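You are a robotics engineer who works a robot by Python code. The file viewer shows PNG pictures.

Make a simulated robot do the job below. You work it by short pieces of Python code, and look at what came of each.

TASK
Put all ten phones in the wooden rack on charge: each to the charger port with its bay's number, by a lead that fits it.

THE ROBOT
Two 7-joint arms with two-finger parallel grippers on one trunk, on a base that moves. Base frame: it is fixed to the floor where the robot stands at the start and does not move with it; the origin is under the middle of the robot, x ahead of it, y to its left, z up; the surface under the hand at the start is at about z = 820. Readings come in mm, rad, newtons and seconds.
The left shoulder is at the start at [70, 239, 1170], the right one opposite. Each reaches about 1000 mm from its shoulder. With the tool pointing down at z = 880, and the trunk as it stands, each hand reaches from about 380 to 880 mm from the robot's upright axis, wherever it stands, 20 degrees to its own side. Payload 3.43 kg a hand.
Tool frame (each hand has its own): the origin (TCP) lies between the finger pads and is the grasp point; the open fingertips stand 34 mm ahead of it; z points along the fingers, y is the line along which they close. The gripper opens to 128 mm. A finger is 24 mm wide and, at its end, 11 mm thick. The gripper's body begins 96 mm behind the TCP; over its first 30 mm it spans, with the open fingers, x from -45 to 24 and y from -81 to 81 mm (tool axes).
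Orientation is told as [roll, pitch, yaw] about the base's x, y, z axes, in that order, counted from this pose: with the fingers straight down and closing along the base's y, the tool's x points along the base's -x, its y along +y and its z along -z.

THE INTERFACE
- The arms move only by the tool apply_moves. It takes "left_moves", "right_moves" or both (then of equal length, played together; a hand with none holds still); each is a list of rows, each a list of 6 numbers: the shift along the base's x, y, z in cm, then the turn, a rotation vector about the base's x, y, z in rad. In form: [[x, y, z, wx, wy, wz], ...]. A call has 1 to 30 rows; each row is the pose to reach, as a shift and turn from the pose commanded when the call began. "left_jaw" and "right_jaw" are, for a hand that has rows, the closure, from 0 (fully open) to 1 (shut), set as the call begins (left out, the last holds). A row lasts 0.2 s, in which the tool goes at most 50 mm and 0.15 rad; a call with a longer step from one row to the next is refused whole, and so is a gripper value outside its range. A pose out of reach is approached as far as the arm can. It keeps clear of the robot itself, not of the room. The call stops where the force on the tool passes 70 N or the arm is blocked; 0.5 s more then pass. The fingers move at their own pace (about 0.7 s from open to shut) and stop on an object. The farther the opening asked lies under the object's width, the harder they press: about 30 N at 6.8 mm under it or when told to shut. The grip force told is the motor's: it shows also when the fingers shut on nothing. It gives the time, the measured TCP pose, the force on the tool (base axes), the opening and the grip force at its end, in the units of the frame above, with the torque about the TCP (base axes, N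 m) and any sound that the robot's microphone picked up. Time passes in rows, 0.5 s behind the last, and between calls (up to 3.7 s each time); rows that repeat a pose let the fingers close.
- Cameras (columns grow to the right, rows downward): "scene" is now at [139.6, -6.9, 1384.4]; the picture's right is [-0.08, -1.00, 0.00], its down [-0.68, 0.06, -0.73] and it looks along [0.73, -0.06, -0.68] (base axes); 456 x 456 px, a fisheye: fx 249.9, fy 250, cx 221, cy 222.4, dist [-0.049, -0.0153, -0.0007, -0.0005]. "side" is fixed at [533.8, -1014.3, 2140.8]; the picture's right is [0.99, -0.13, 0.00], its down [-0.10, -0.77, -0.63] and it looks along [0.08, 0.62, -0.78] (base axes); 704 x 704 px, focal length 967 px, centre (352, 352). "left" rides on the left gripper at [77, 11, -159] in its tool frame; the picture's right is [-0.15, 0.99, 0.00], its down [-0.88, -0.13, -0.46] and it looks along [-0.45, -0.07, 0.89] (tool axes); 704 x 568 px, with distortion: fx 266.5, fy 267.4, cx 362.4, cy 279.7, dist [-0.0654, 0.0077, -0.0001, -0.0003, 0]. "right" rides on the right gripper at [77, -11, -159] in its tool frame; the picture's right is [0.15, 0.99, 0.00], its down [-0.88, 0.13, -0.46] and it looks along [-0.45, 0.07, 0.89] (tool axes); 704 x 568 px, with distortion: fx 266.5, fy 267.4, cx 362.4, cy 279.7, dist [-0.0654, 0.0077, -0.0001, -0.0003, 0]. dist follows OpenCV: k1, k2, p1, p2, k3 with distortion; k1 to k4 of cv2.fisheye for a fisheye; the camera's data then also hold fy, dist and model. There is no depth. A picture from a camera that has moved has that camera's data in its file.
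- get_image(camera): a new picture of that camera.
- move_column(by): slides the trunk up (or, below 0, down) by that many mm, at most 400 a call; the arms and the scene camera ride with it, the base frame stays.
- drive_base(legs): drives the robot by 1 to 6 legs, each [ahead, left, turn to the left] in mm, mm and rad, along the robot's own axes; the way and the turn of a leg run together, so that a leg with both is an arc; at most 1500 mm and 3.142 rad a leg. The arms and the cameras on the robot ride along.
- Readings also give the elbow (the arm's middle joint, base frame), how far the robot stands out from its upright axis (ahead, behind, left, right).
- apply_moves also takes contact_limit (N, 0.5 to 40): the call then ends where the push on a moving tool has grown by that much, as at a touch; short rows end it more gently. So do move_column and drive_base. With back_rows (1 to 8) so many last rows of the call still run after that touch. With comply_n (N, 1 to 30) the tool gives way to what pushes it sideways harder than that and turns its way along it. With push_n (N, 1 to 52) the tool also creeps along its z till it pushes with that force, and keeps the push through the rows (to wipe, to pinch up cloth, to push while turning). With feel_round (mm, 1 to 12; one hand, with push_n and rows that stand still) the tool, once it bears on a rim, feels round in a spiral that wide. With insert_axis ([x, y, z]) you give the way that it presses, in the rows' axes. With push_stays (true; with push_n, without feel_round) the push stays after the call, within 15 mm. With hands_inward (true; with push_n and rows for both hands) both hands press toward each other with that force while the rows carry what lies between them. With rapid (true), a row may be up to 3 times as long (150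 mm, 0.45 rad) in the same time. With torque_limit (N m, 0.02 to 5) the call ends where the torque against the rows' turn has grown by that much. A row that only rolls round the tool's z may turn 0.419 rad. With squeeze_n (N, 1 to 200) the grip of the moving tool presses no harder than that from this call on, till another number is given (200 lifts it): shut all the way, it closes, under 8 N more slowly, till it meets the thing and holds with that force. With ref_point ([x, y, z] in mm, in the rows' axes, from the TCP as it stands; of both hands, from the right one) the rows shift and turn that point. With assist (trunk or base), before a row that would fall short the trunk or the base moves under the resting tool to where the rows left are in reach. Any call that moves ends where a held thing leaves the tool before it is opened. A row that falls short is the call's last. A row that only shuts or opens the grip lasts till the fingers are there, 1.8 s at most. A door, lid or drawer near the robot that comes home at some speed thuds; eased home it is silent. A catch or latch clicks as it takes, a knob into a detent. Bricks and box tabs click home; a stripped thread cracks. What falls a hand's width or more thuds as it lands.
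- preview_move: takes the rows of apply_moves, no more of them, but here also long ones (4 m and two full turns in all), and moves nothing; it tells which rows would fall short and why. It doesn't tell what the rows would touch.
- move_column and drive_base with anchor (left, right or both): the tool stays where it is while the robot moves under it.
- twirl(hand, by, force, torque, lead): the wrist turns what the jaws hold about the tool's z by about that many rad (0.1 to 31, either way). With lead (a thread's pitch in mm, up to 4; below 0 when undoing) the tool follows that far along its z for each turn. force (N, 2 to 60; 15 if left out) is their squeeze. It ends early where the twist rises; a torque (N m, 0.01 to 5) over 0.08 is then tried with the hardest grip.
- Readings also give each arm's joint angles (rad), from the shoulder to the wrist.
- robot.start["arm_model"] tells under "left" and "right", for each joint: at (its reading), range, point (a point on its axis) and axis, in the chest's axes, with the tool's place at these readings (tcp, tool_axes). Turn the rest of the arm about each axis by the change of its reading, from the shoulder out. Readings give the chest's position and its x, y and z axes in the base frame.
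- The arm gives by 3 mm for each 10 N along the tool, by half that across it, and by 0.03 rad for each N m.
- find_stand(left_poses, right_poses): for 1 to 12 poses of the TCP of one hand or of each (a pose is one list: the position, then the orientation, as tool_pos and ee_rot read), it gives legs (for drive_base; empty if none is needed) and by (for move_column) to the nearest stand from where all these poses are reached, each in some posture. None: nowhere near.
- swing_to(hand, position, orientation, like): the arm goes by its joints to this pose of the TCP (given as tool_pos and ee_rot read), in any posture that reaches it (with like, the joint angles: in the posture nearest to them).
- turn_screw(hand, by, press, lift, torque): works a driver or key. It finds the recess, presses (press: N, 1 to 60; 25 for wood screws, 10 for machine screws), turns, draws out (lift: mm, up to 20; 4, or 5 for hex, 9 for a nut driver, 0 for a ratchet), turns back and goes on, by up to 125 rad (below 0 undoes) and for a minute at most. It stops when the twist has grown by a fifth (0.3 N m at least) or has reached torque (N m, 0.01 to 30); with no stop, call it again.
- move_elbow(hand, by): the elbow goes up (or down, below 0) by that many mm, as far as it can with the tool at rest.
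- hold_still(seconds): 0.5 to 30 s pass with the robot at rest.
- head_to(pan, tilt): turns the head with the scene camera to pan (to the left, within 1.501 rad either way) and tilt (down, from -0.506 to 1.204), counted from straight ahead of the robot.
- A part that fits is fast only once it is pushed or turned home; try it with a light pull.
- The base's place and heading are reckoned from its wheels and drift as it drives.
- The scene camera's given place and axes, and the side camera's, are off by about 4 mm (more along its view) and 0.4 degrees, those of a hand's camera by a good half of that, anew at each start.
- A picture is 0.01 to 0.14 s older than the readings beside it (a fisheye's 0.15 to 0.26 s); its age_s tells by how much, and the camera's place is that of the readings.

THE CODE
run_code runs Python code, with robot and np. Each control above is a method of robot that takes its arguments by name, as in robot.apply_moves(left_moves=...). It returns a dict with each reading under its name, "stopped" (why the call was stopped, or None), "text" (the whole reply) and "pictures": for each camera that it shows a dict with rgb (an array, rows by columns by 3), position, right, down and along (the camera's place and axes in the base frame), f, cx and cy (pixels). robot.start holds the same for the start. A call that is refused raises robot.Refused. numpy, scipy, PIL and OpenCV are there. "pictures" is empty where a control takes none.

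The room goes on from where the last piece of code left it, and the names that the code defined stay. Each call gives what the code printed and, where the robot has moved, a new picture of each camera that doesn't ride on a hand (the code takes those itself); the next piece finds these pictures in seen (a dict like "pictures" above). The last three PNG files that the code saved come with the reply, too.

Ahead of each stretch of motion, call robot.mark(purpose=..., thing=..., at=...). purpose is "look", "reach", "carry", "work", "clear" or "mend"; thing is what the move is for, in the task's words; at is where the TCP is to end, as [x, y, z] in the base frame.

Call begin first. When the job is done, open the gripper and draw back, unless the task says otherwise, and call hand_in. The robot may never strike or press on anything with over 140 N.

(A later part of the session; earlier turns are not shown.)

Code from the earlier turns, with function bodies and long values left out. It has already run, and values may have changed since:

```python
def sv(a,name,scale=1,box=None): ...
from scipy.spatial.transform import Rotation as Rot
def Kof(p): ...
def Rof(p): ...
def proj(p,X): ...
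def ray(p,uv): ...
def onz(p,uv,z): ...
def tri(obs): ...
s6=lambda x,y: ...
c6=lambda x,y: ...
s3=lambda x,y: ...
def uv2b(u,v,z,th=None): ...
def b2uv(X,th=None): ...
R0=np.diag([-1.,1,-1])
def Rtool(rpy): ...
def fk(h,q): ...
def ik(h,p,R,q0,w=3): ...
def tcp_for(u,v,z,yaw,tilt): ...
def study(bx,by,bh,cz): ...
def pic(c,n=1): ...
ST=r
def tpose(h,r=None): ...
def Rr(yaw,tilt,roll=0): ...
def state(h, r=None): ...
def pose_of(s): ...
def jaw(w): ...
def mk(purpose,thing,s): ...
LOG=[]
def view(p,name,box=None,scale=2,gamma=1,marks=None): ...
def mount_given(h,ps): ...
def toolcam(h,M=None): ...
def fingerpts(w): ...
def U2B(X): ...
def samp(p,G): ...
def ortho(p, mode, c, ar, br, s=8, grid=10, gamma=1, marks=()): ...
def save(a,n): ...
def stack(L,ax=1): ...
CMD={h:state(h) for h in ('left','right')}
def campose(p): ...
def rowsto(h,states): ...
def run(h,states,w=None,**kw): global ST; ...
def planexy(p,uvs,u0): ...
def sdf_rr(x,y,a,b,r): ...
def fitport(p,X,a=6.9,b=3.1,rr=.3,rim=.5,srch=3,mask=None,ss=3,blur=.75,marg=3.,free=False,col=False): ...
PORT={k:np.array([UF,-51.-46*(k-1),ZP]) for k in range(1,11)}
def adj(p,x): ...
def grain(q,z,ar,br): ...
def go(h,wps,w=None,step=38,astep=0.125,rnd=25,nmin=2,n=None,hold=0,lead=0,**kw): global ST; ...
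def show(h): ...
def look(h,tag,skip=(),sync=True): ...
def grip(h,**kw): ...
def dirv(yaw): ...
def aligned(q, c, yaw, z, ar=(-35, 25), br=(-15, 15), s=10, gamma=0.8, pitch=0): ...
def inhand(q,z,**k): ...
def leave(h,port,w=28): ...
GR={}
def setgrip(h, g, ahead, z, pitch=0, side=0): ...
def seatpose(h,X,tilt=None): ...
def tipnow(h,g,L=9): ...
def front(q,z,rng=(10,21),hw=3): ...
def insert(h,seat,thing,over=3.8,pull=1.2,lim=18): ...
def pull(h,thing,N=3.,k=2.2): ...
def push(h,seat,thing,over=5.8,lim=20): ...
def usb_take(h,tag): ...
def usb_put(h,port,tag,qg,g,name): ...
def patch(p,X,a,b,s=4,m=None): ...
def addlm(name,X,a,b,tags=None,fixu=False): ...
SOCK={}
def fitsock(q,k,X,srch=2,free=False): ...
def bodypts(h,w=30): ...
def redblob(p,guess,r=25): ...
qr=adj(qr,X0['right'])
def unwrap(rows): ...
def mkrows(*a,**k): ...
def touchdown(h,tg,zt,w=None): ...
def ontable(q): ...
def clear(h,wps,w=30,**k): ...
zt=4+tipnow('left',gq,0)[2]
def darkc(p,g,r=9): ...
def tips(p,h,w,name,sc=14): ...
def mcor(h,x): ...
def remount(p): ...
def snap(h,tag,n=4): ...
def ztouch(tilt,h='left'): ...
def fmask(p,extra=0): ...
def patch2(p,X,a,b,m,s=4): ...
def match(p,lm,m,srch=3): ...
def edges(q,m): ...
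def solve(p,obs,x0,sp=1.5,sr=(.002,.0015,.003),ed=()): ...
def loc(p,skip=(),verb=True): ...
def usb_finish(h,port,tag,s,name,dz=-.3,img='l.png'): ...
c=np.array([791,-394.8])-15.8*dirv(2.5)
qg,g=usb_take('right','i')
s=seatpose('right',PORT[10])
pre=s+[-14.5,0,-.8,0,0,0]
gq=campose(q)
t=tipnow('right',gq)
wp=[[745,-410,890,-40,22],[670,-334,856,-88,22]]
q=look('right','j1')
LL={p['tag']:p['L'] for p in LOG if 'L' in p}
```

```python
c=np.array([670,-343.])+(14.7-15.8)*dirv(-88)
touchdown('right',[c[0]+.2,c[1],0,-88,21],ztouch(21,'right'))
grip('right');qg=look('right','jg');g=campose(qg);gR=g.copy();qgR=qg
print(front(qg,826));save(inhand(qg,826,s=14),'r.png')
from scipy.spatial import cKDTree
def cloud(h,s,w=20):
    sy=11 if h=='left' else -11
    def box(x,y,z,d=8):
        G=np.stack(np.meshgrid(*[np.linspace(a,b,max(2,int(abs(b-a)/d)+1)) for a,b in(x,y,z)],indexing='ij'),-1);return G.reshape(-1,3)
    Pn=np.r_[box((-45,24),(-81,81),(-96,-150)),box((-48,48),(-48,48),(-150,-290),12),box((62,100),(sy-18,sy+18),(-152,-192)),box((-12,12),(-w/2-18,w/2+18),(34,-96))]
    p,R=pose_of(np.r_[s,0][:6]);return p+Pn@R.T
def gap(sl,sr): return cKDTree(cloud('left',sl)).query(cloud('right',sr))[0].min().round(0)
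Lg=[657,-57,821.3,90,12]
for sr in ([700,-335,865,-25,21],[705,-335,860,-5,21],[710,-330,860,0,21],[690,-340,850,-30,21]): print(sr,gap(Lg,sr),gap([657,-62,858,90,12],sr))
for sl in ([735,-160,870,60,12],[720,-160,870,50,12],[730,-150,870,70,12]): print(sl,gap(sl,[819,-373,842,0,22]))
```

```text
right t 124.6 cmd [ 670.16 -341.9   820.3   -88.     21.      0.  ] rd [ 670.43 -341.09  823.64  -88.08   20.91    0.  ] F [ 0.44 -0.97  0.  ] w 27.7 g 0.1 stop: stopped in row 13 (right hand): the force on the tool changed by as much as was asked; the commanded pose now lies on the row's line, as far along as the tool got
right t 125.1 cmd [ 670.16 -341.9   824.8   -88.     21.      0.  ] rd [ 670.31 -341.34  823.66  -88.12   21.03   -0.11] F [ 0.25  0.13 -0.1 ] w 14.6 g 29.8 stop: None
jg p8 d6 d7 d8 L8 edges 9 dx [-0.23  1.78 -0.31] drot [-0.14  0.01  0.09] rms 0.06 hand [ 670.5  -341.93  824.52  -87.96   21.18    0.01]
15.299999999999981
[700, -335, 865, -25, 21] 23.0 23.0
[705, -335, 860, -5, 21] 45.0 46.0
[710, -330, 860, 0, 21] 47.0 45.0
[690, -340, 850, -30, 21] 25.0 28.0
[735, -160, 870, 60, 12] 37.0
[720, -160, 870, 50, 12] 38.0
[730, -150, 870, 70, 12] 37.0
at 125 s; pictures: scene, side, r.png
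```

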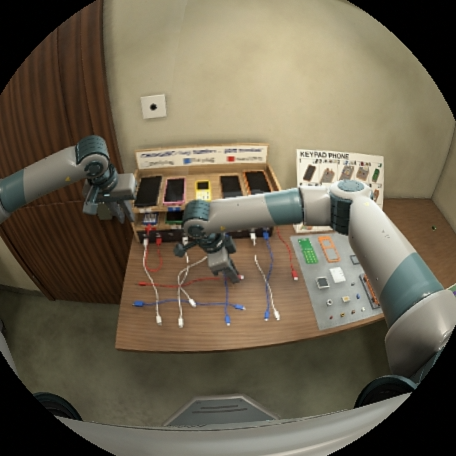

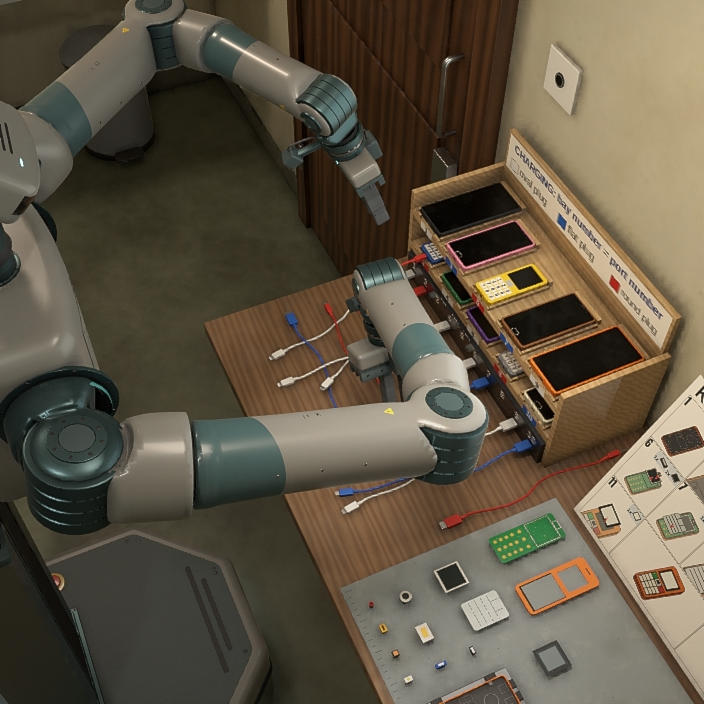

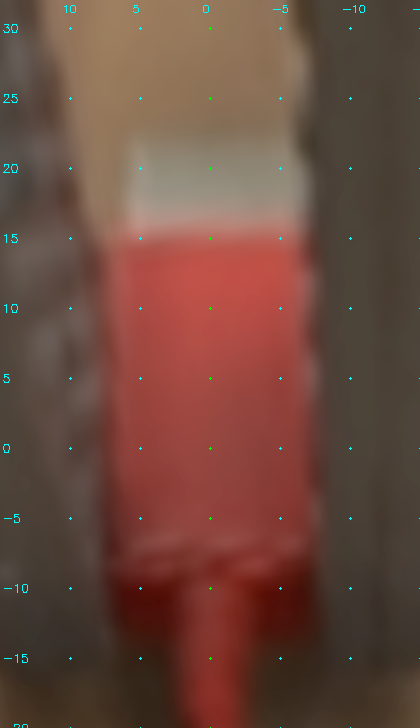

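```python
setgrip('right',g,15.4,822.2,pitch=-1);TR=GR['right']['tilt']
def rowstates(h,rows):
    p0,Rs=pose_of(CMD[h]);o=[]
    for r in rows:
        R=Rot.from_rotvec(r[3:]).as_matrix()@Rs;o.append(state(h,{h+'_tool_pos':p0+np.array(r[:3])*10,h+'_ee_rot':Rot.from_matrix(R@R0).as_euler('xyz')}))
    return o
def plan2(wl,wr,kl={},kr={},dl=0,dr=0):
    a=[[0.]*6]*dl+mkrows('left',wl,**kl);b=[[0.]*6]*dr+mkrows('right',wr,**kr);n=max(len(a),len(b));a+=[a[-1]]*(n-len(a));b+=[b[-1]]*(n-len(b))
    print(n,'gap',[int(gap(x,y)) for x,y in zip(rowstates('left',a),rowstates('right',b))])
    t=robot.preview_move(left_moves=a,right_moves=b)['text'];print(t[:400]);return a,b,('every row is in reach' in t)
def do2(a,b,wl,wr,jl=None,jr=None):
    global ST
    k={}
    if jl is not None:k['left_jaw']=jaw(jl)
    if jr is not None:k['right_jaw']=jaw(jr)
    ST=robot.apply_moves(left_moves=a,right_moves=b,**k)
    CMD['left']=np.array(np.r_[wl[-1],0][:6],float);CMD['right']=np.array(np.r_[wr[-1],0][:6],float);show('left');show('right')
wr=[[676,-334,848,-75,TR],[708,-320,852,-2,TR]]
wl=[[700,-45,940,45,13],[662,-62,860,90,9]]
a,b,ok=plan2(wl,wr,kl=dict(rnd=50),kr=dict(rnd=20,astep=.135),dl=2)
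```

```text
17 gap [52, 45, 46, 54, 60, 66, 59, 58, 66, 75, 82, 78, 66, 56, 50, 47, 46]
every row is in reach
at 125 s; pictures: scene, side
```

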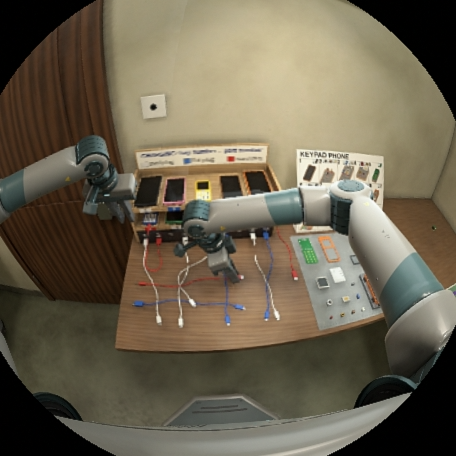

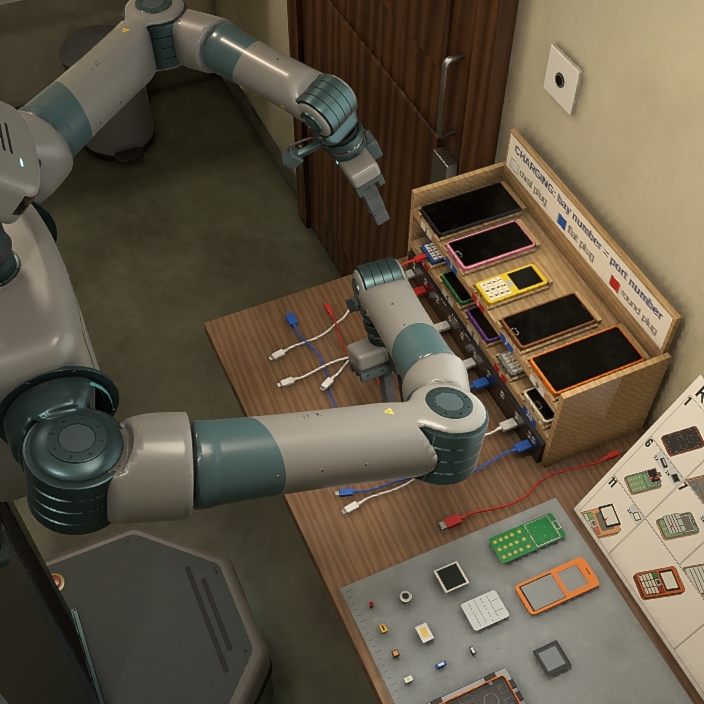

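```python
mk('reach','round plug of the second red lead',[661,-58,821,90,9])
do2(a,b,wl,wr,jl=20)
q=look('left','k1')
save(aligned(q,(661,-57),90,826.3,ar=(-45,35),br=(-30,30)),'l.png');view(q,'l2.png',(0,0,704,440),2)
```

```text
left t 129.0 cmd [662. -62. 860.  90.   9.   0.] rd [664.7  -59.   860.11  89.71   8.94   0.  ] F [ 1.34 -0.4  -0.4 ] w 19.9 g 0.1 stop: None
right t 129.0 cmd [ 708.   -320.    852.     -2.     22.18    0.  ] rd [ 707.06 -319.46  851.28   -2.6    21.54   -0.16] F [-0.72 -0.31 -0.4 ] w 14.6 g 30.5 stop: None
k1 p3 d2 d3 d4 L4 edges 11 dx [-0.7  -1.09 -0.43] drot [0.12 0.05 0.35] rms 0.13 hand [663.65 -63.34 860.11  89.94   8.96   0.12]
at 129 s; pictures: scene, side, l.png, l2.png
```

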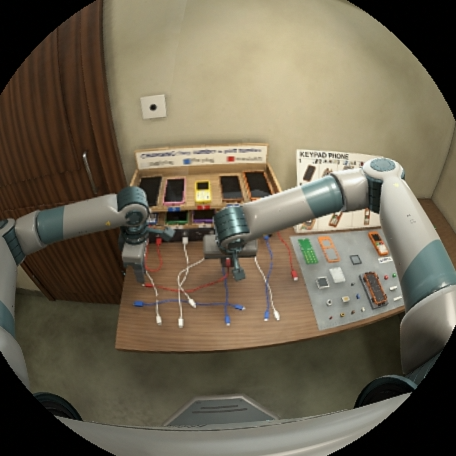

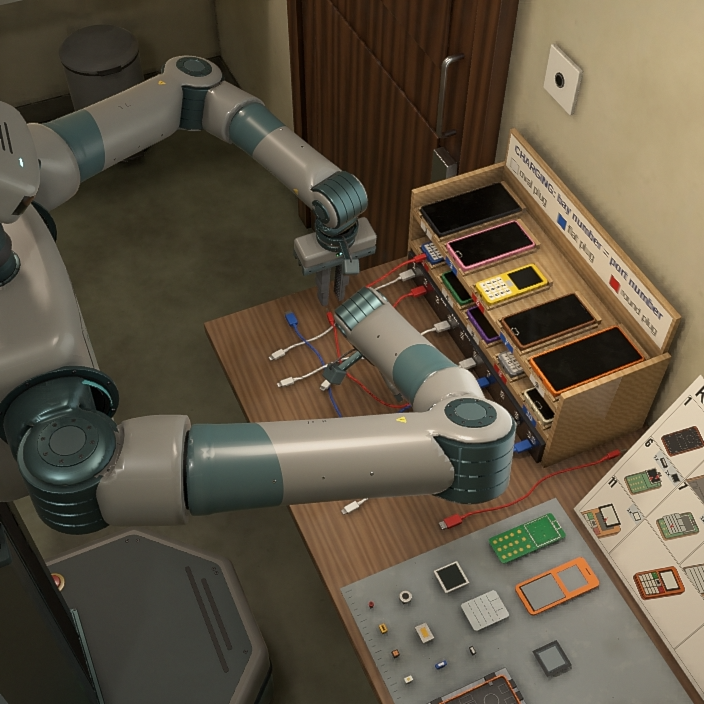

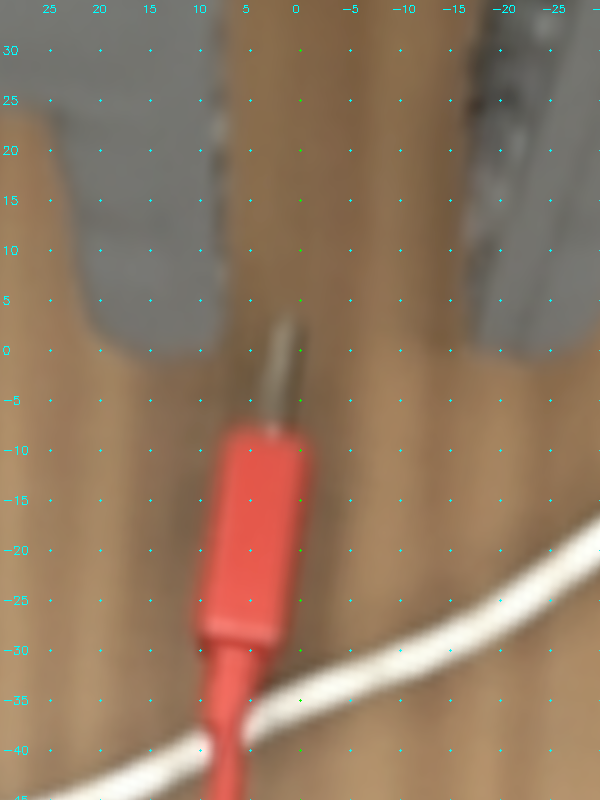

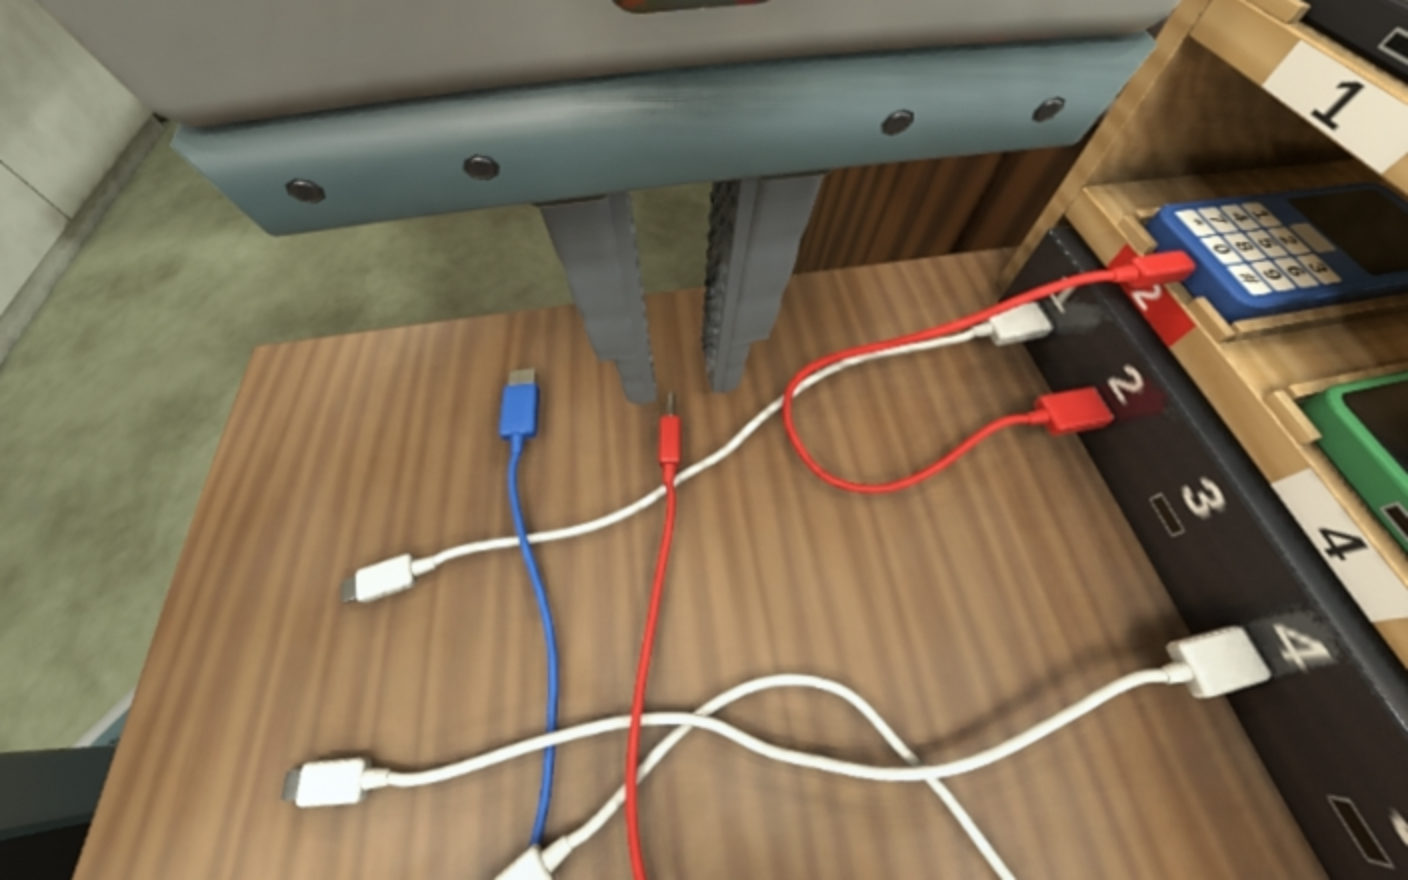

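```python
fr=np.array([661-3.3,-57-8.]);c=fr-13.8*dirv(82.5);tg=np.array([*c,823.7,82.5,9,0]);print(tg,gap(tg,CMD['right']))
wp=[tg+[0,-1,14,0,0,0],tg];clear('left',wp,w=18,step=14,rnd=10)
go('left',wp,w=18,step=14,rnd=10)
q=look('left','k2');save(inhand(q,826.3,s=14),'l.png');view(q,'l2.png',(280,170,450,320),6)
```

```text
[655.9  -78.68 823.7   82.5    9.     0.  ] 25.0
rows 5 rack clearance [97, 98, 98, 98, 98] | every row is in reach
left t 130.3 cmd [655.9  -78.68 823.7   82.5    9.     0.  ] rd [657.33 -75.09 826.08  82.52   8.59  -0.17] F [-0.11  0.34  1.  ] w 18.3 g 0.0 stop: None
k2 p3 d1 d2 d3 d4 L2 L4 edges 10 dx [-0.17 -1.86 -1.44] drot [ 0.12 -0.01  0.49] rms 0.09 hand [655.56 -78.94 824.5   82.86   8.82  -0.13]
at 130 s; pictures: scene, side, l.png, l2.png
```

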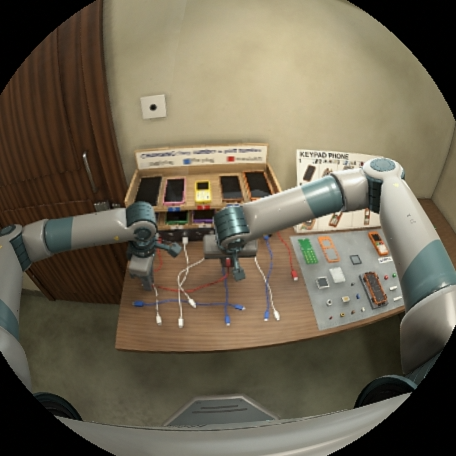

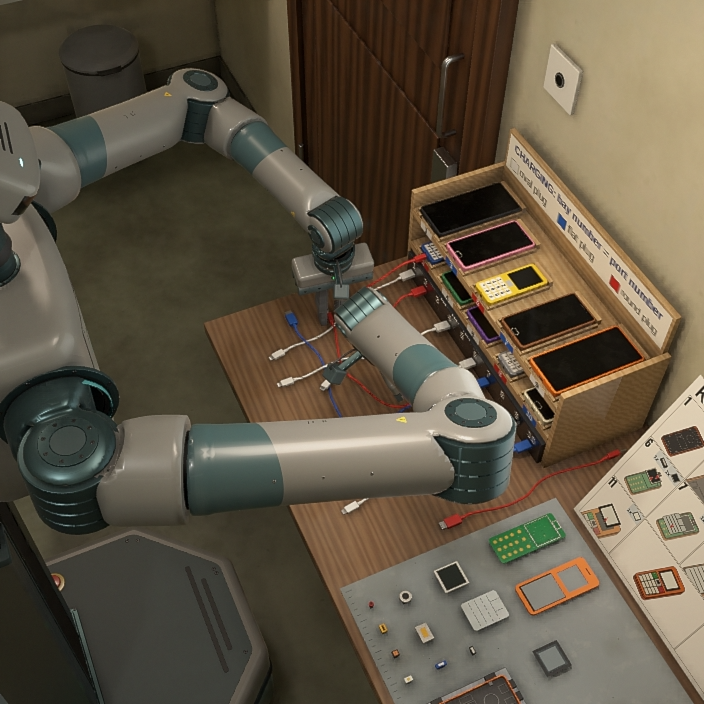

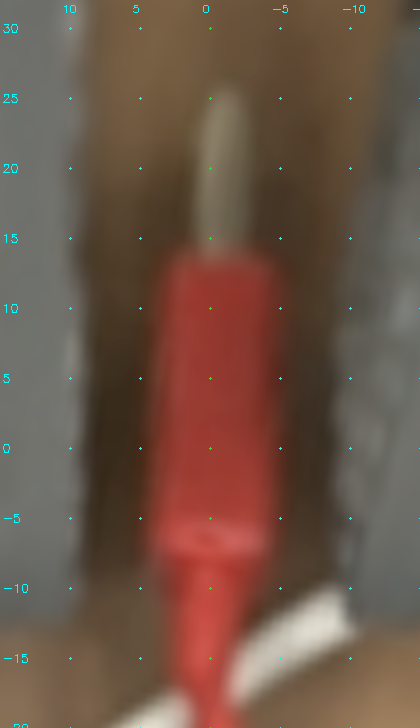

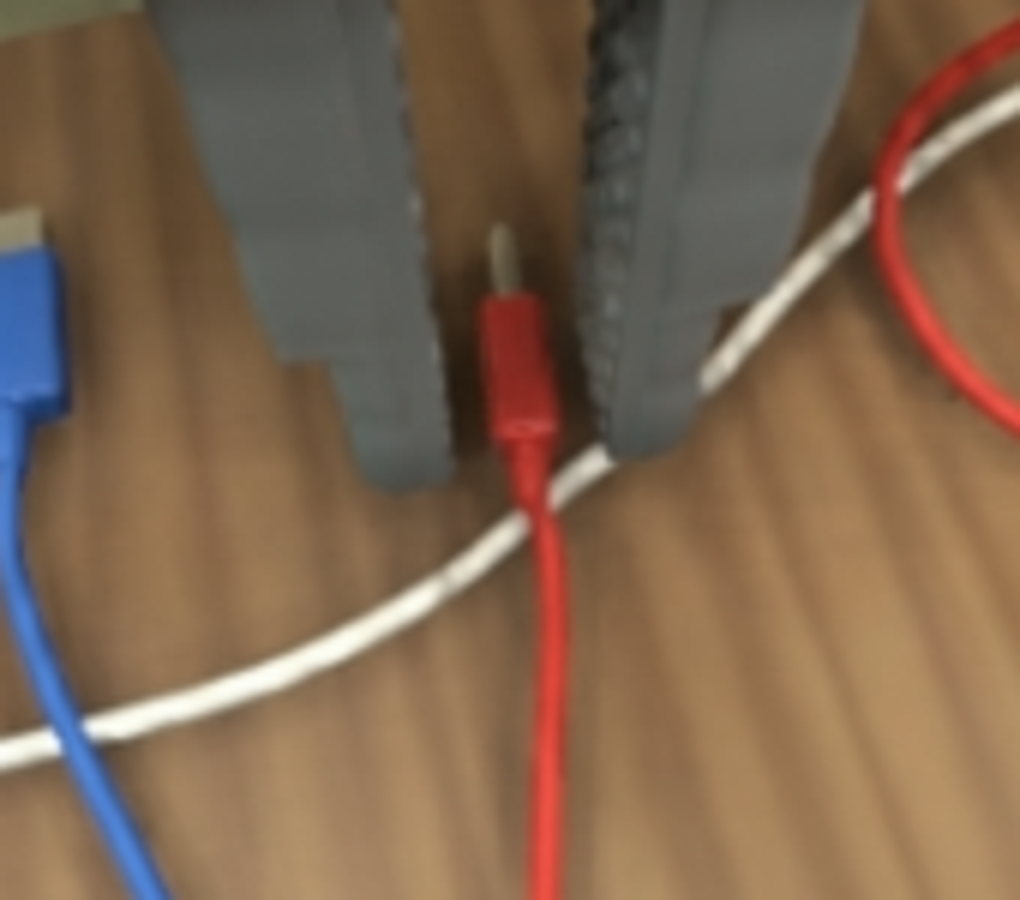

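```python
run('left',[CMD['left']+[.4,0,-1.3,0,0,0]])
grip('left');qg=look('left','kg');g=campose(qg)
save(inhand(qg,826.3,s=14,gamma=.6),'l.png');view(qg,'l2.png',(280,170,450,320),5)
sR=seatpose('right',PORT[8]);preR=sR+[-15,0,-.5,0,0,0]
wl=[[g[0]+2,g[1]-4,872,80,9],[722,-160,885,58,9]]
wr=[[740,-335,868,0,TR],[785,-371,862,0,TR],preR]
a,b,ok=plan2(wl,wr,kl=dict(rnd=25,n=9),kr=dict(rnd=20,n=8),dr=2)
def rear(h,s,L): 
    s=np.array(s);return np.r_[s[:2]-L*dirv(s[3]),s[2]]
print([int(np.linalg.norm(rear('l',x,17)-rear('r',y,19))) for x,y in zip(rowstates('left',a),rowstates('right',b))])
```

```text
left t 130.8 cmd [655.96 -78.94 823.2   82.86   8.82  -0.13] rd [656.85 -75.93 823.59  82.63   8.71  -0.17] F [-0.6   0.08  1.9 ] w 18.0 g 0.2 stop: None
left t 131.4 cmd [655.96 -78.94 823.2   82.86   8.82  -0.13] rd [657.22 -75.75 823.73  82.06   9.17  -0.17] F [0.9  0.56 2.  ] w 8.0 g 29.7 stop: None
kg p3 d1 d2 d3 d4 L2 L4 edges 8 dx [-0.5  -1.47 -2.33] drot [0.17 0.   0.43] rms 0.09 hand [656.58 -79.1  823.21  82.45   9.31  -0.18]
10 gap [25, 27, 27, 26, 27, 34, 43, 49, 47, 48]
every row is in reach
[225, 223, 219, 214, 212, 211, 211, 212, 212, 215]
at 131 s; pictures: scene, side, l.png, l2.png
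```

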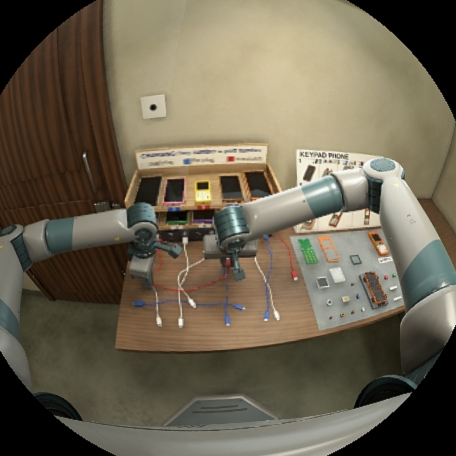

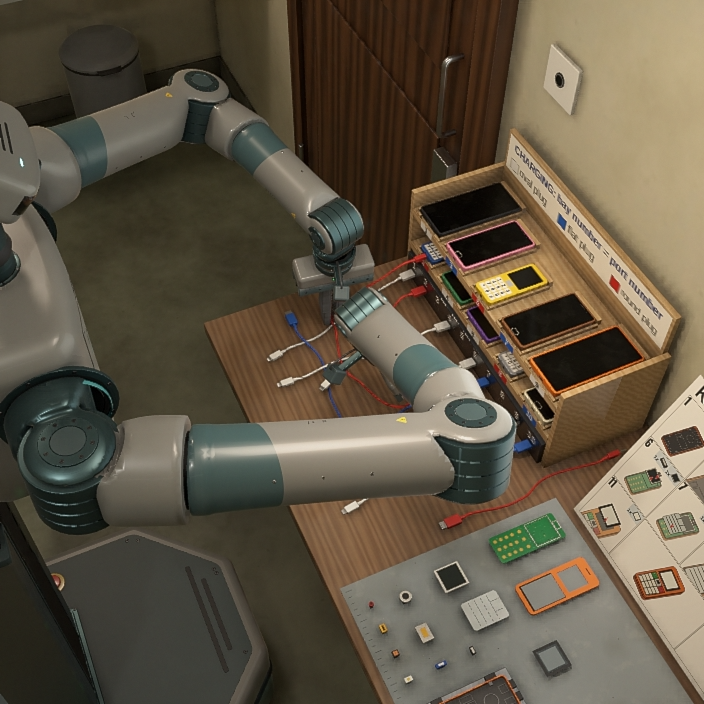

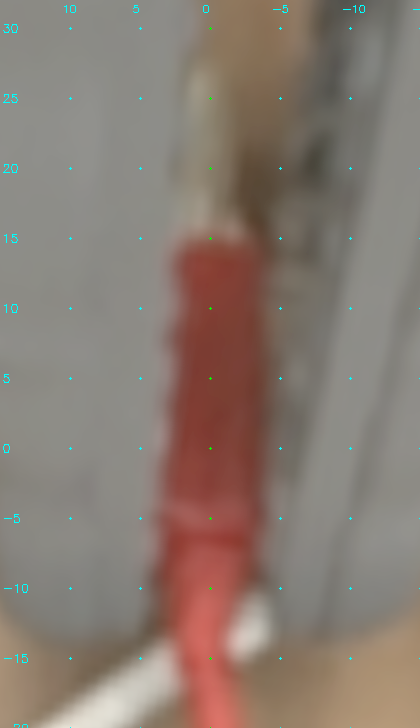

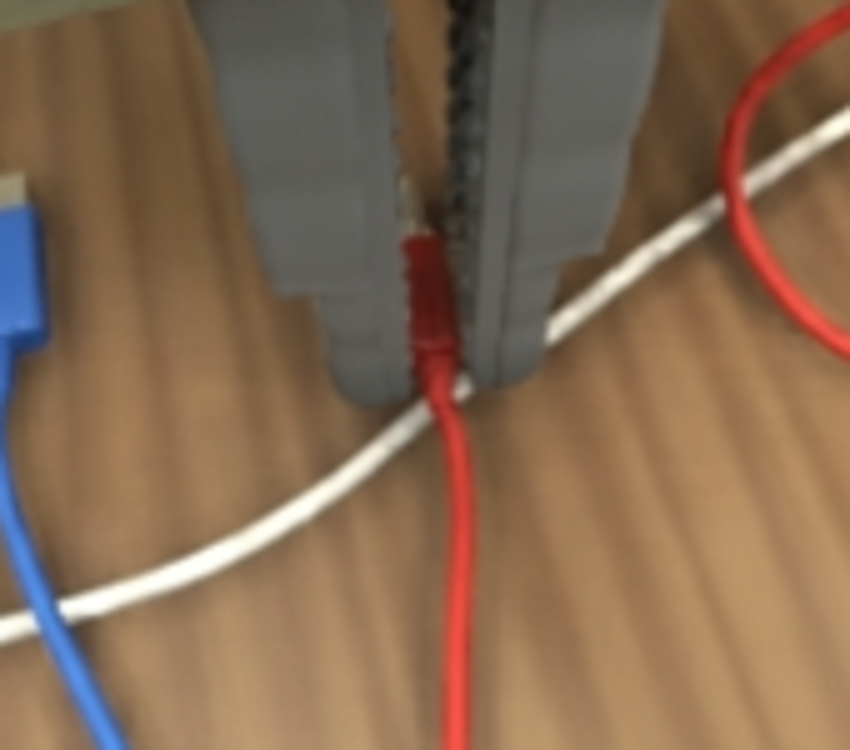

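```python
gL=g.copy();qgL=qg;setgrip('left',g,15.0,822.4,pitch=-.5,side=.2)
mk('carry','second red lead, both ends, to port 8',preR)
do2(a,b,wl,wr)
q=look('right','jp');gq=campose(q);t=tipnow('right',gq);print(t-PORT[8])
save(stack([inhand(qgR,826,s=14),inhand(q,3.8+tipnow('right',gq,0)[2],s=14)]),'r.png')
ql=look('left','k3');view(ql,'l.png',(0,0,704,500),2);view(q,'r2.png',(0,0,704,440),2)
```

```text
left t 134.7 cmd [ 722. -160.  885.   58.    9.    0.] rd [ 721.83 -156.33  885.08   57.65    8.54   -0.17] F [-0.12 -0.07 -0.2 ] w 8.0 g 30.0 stop: None
right t 134.7 cmd [ 804.56 -373.    841.55    0.     22.18    0.  ] rd [ 801.75 -373.33  842.16   -0.48   21.94   -0.16] F [-0.15 -0.16  0.1 ] w 14.6 g 30.0 stop: None
jp p3 p5 p8 d1 d3 d4 d5 d6 d8 d9 d10 L2 L4 L6 L10 edges 12 dx [ 0.55 -3.09  0.27] drot [0.08 0.07 0.17] rms 0.16 hand [ 801.55 -374.53  841.62   -0.23   21.93   -0.17]
[-9.02 -1.64 -0.54]
k3 p3 p5 p8 d3 d4 d5 d6 d7 d8 L4 L6 L8 edges 14 dx [ 1.58 -2.49 -0.16] drot [0.12 0.3  0.41] rms 0.1 hand [ 721.76 -159.3   884.68   58.      8.64    0.14]
at 135 s; pictures: scene, side, r.png, l.png, r2.png
```

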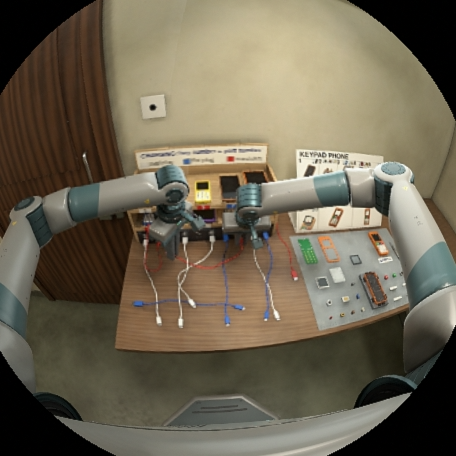

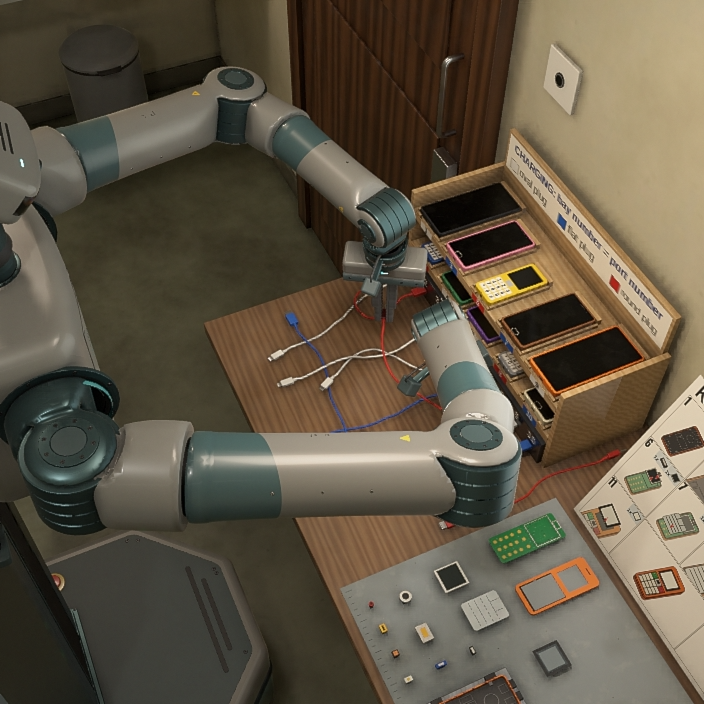

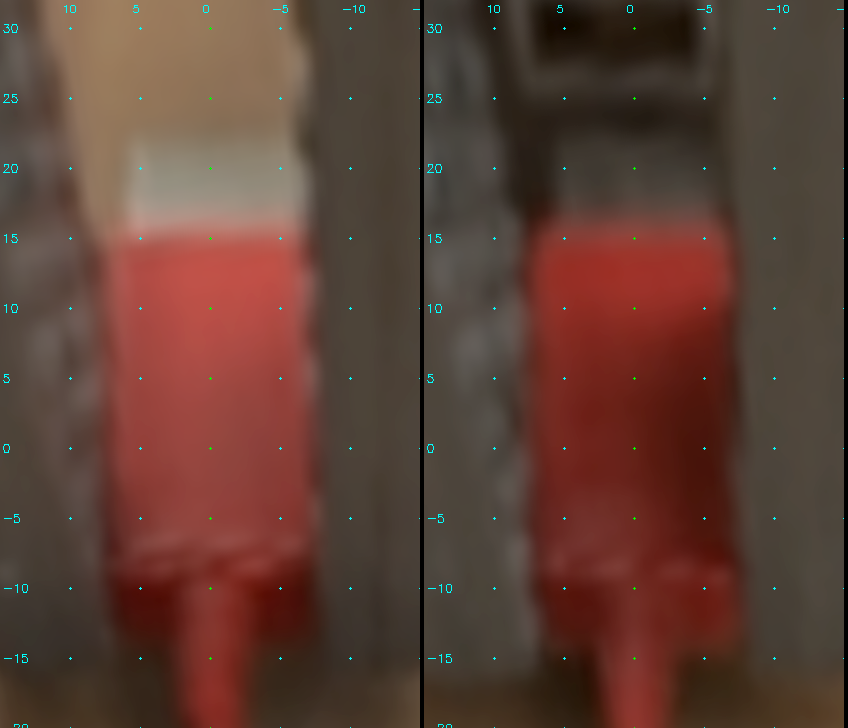

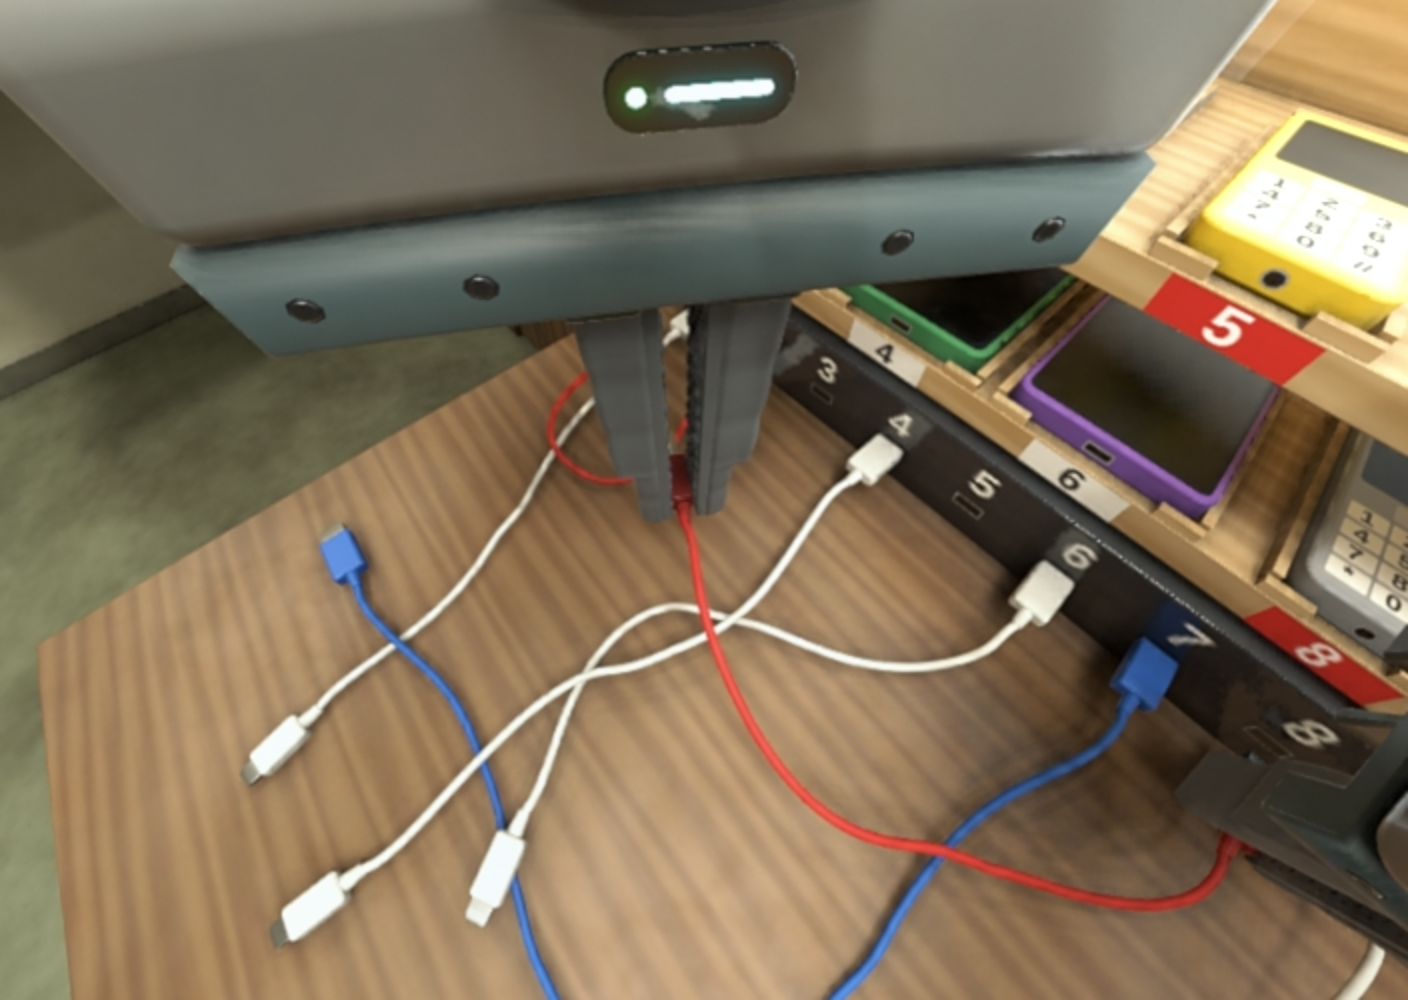

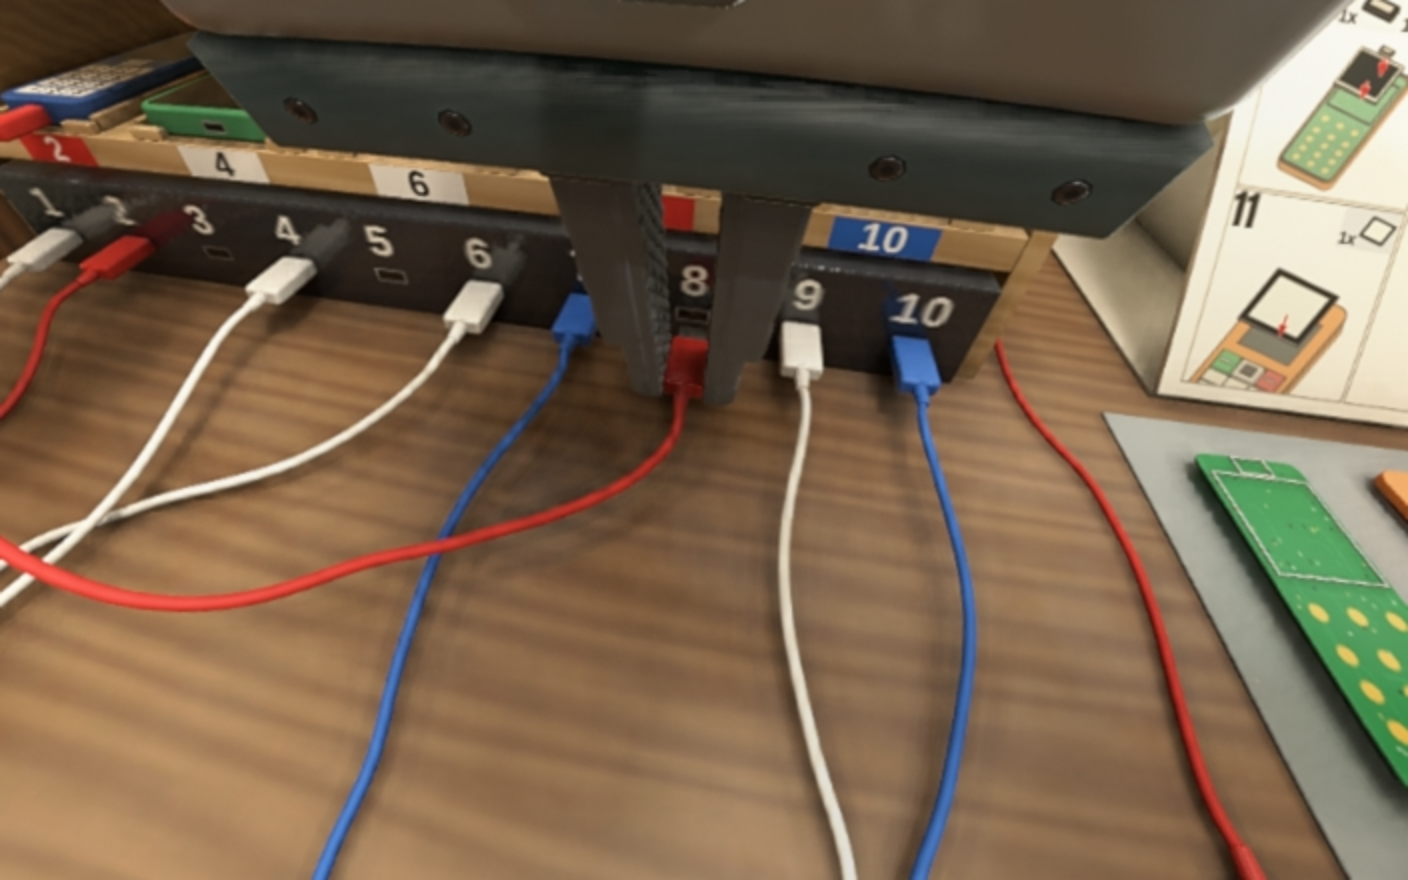

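```python
q=usb_finish('right',8,'j',sR,'red USB plug',dz=-.2,img='r.png')
save(ortho(LOG[[p['tag'] for p in LOG].index('j1')]['L'],'top',823,(480,600),(-470,-280),6,10),'r2.png')
sL=seatpose('left',SOCK[8]);preL=sL+[-19.5,0,0,0,0,0];print(sL)
```

```text
right t 137.3 cmd [ 825.36 -373.    841.85    0.     22.18    0.  ] rd [ 819.02 -371.95  843.15   -0.04   20.97   -0.05] F [-19.2   -2.37   5.5 ] w 14.6 g 29.8 stop: None
    ['heard: snap']
right t 138.1 cmd [ 814.7  -373.    841.85    0.     22.18    0.  ] rd [ 818.89 -371.67  840.51    0.1    22.17    0.16] F [ 1.94 -0.48  0.  ] w 14.6 g 29.9 stop: None
ji p3 p5 d1 d3 d4 d5 d6 d8 d9 d10 L2 L4 L6 L10 edges 13 dx [ 1.02 -3.79  0.11] drot [-0.11  0.03  0.12] rms 0.17 hand [ 818.8  -372.69  842.16    0.17   21.98    0.11]
face [ 834.23 -372.65  840.06]
[ 829.8  -349.65  900.71    0.      9.81    0.  ]
at 138 s; pictures: scene, side, r.png, r2.png
```

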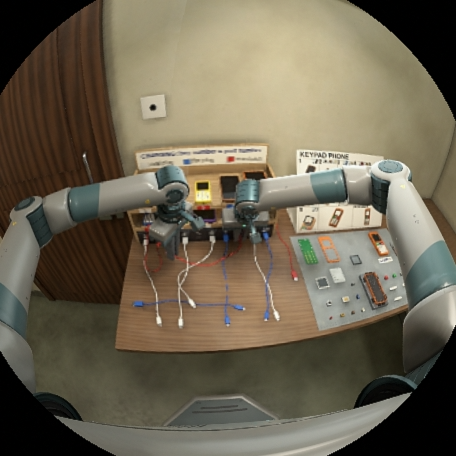

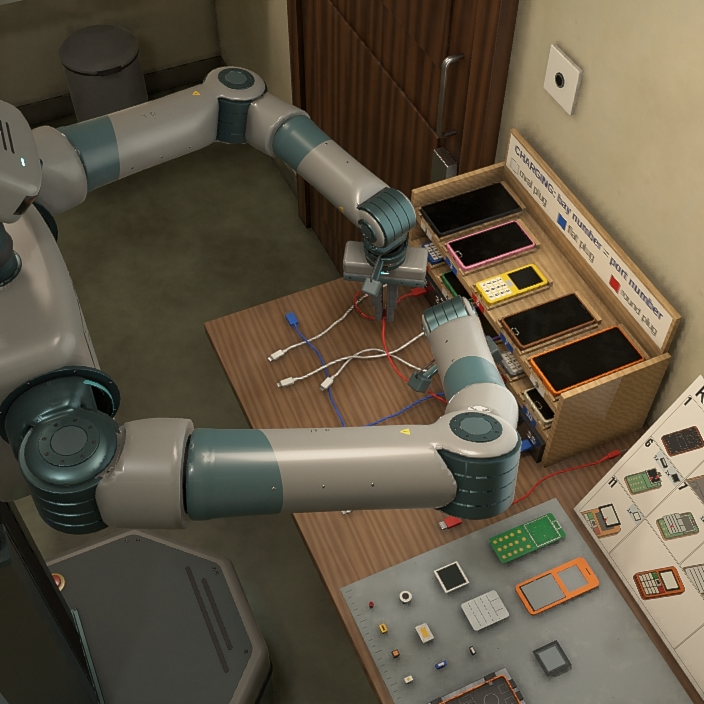

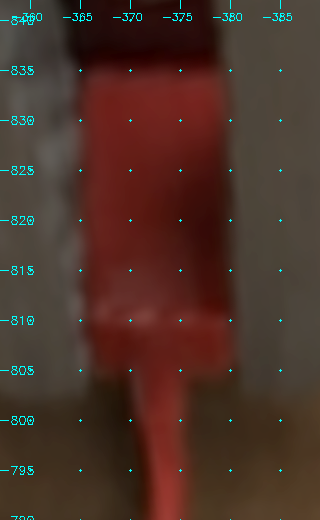

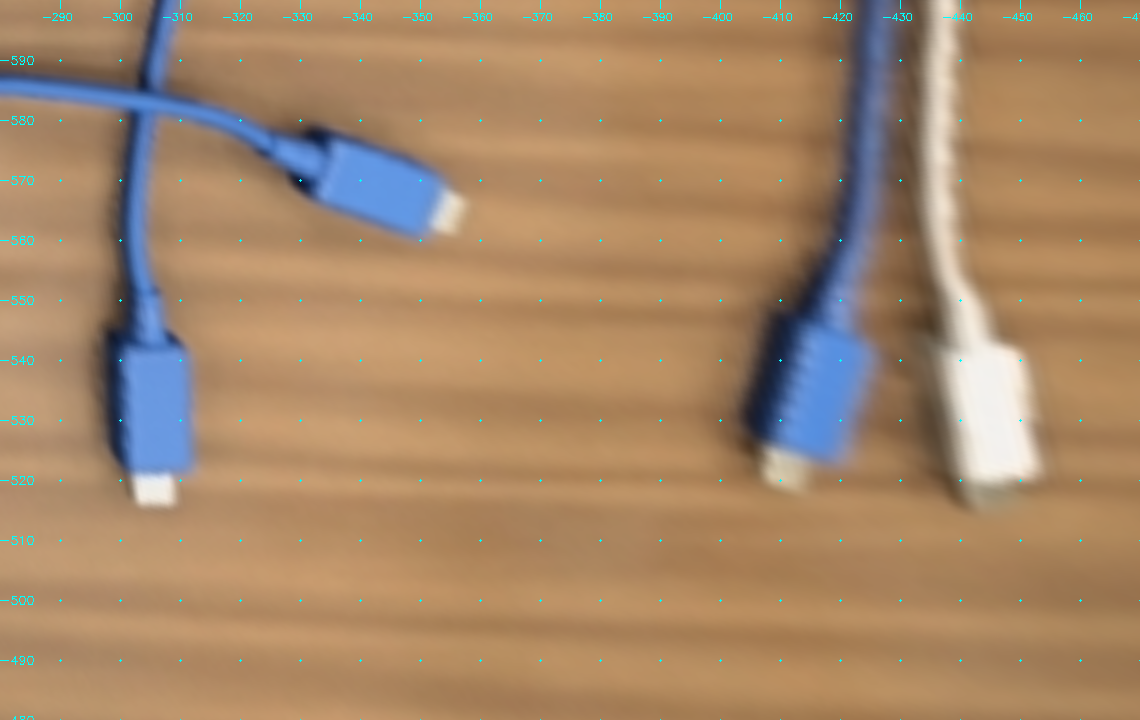

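```python
leave('right',8,w=24)
wr=[[755,-480,895,-30,18],[610,-480,890,-125,12],[545,-418,858,-198,12]]
wl=[[745,-200,905,48,9.8],[790,-330,910,5,9.8],preL]
a,b,ok=plan2(wl,wr,kl=dict(rnd=40,step=24),kr=dict(rnd=50,astep=.142),dl=14)
```

```text
right t 139.4 cmd [ 808.91 -372.69  864.16    0.17   21.98    0.11] rd [ 806.9  -370.54  864.81    0.07   22.17    0.21] F [-0.48 -0.9  -0.1 ] w 24.1 g 0.1 stop: None
27 gap [55, 67, 80, 86, 88, 89, 81, 70, 60, 54, 51, 52, 52, 52, 46, 38, 37, 41, 34, 24, 17, 16, 19, 27, 40, 45, 48]
every row is in reach
at 139 s; pictures: scene, side
```

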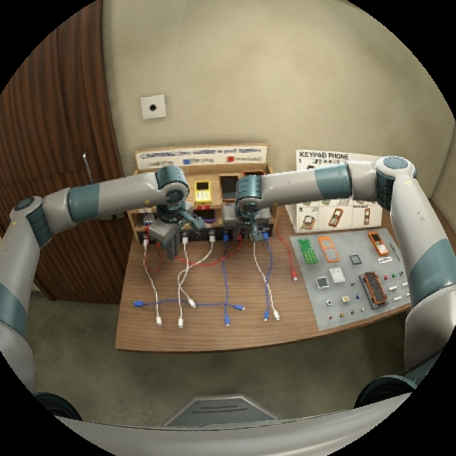

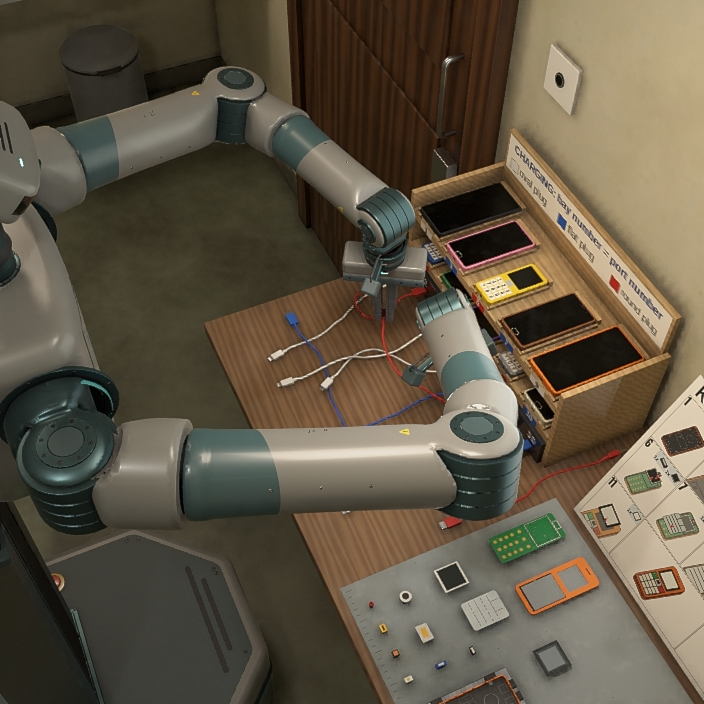

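```python
wl=[[770,-195,908,22,9.8],[798,-325,910,2,9.8],preL]
clear('left',wl,w=8,rnd=40,step=26)
a,b,ok=plan2(wl,wr,kl=dict(rnd=40,step=26),kr=dict(rnd=50,astep=.142),dl=16)
assert ok and len(a)<=30 and min(gap(x,y) for x,y in zip(rowstates('left',a),rowstates('right',b)))>28
mk('carry','round plug of the second red lead to phone 8',preL)
do2(a,b,wl,wr,jr=17)
q=look('left','kp');gq=campose(q);print(tipnow('left',gq,13.5)-SOCK[8])
zt=4+tipnow('left',gq,0)[2]
save(stack([inhand(qgL,826.3,s=14,gamma=.6),inhand(q,zt,s=14,gamma=.6)]),'l.png');view(q,'l2.png',(0,0,704,440),2)
qr=look('right','m1');save(aligned(qr,(536,-416),-198,824.5,ar=(-30,30),br=(-45,30)),'r.png')
```

```text
rows 13 rack clearance [43, 43, 44, 46, 49, 52, 47, 43, 39, 34, 29, 23, 19] | left hand would fall short: row 9, 10, 11, 12, 13 (row 9: the arm would meet the other arm; short by 12.0 mm and 0.035 rad; the last pose is in reach with the trunk moved by -100.0 mm; with assist the robot looks for a place from which the rows are in reach)
Traceback (most recent call last):
  File "code68", line 3, in <module>
    clear('left',wl,w=8,rnd=40,step=26)
    ~~~~~^^^^^^^^^^^^^^^^^^^^^^^^^^^^^^
  File "code46", line 10, in clear
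    assert 'every row is in reach' in pv['text'] and len(rows)<=30 and min(best)>3
           ^^^^^^^^^^^^^^^^^^^^^^^^^^^^^^^^^^^^^^^^^^^^^^^^^^^^^^^^^^^^^^^^^^^^^^^
AssertionError
at 139 s; pictures: scene, side
```

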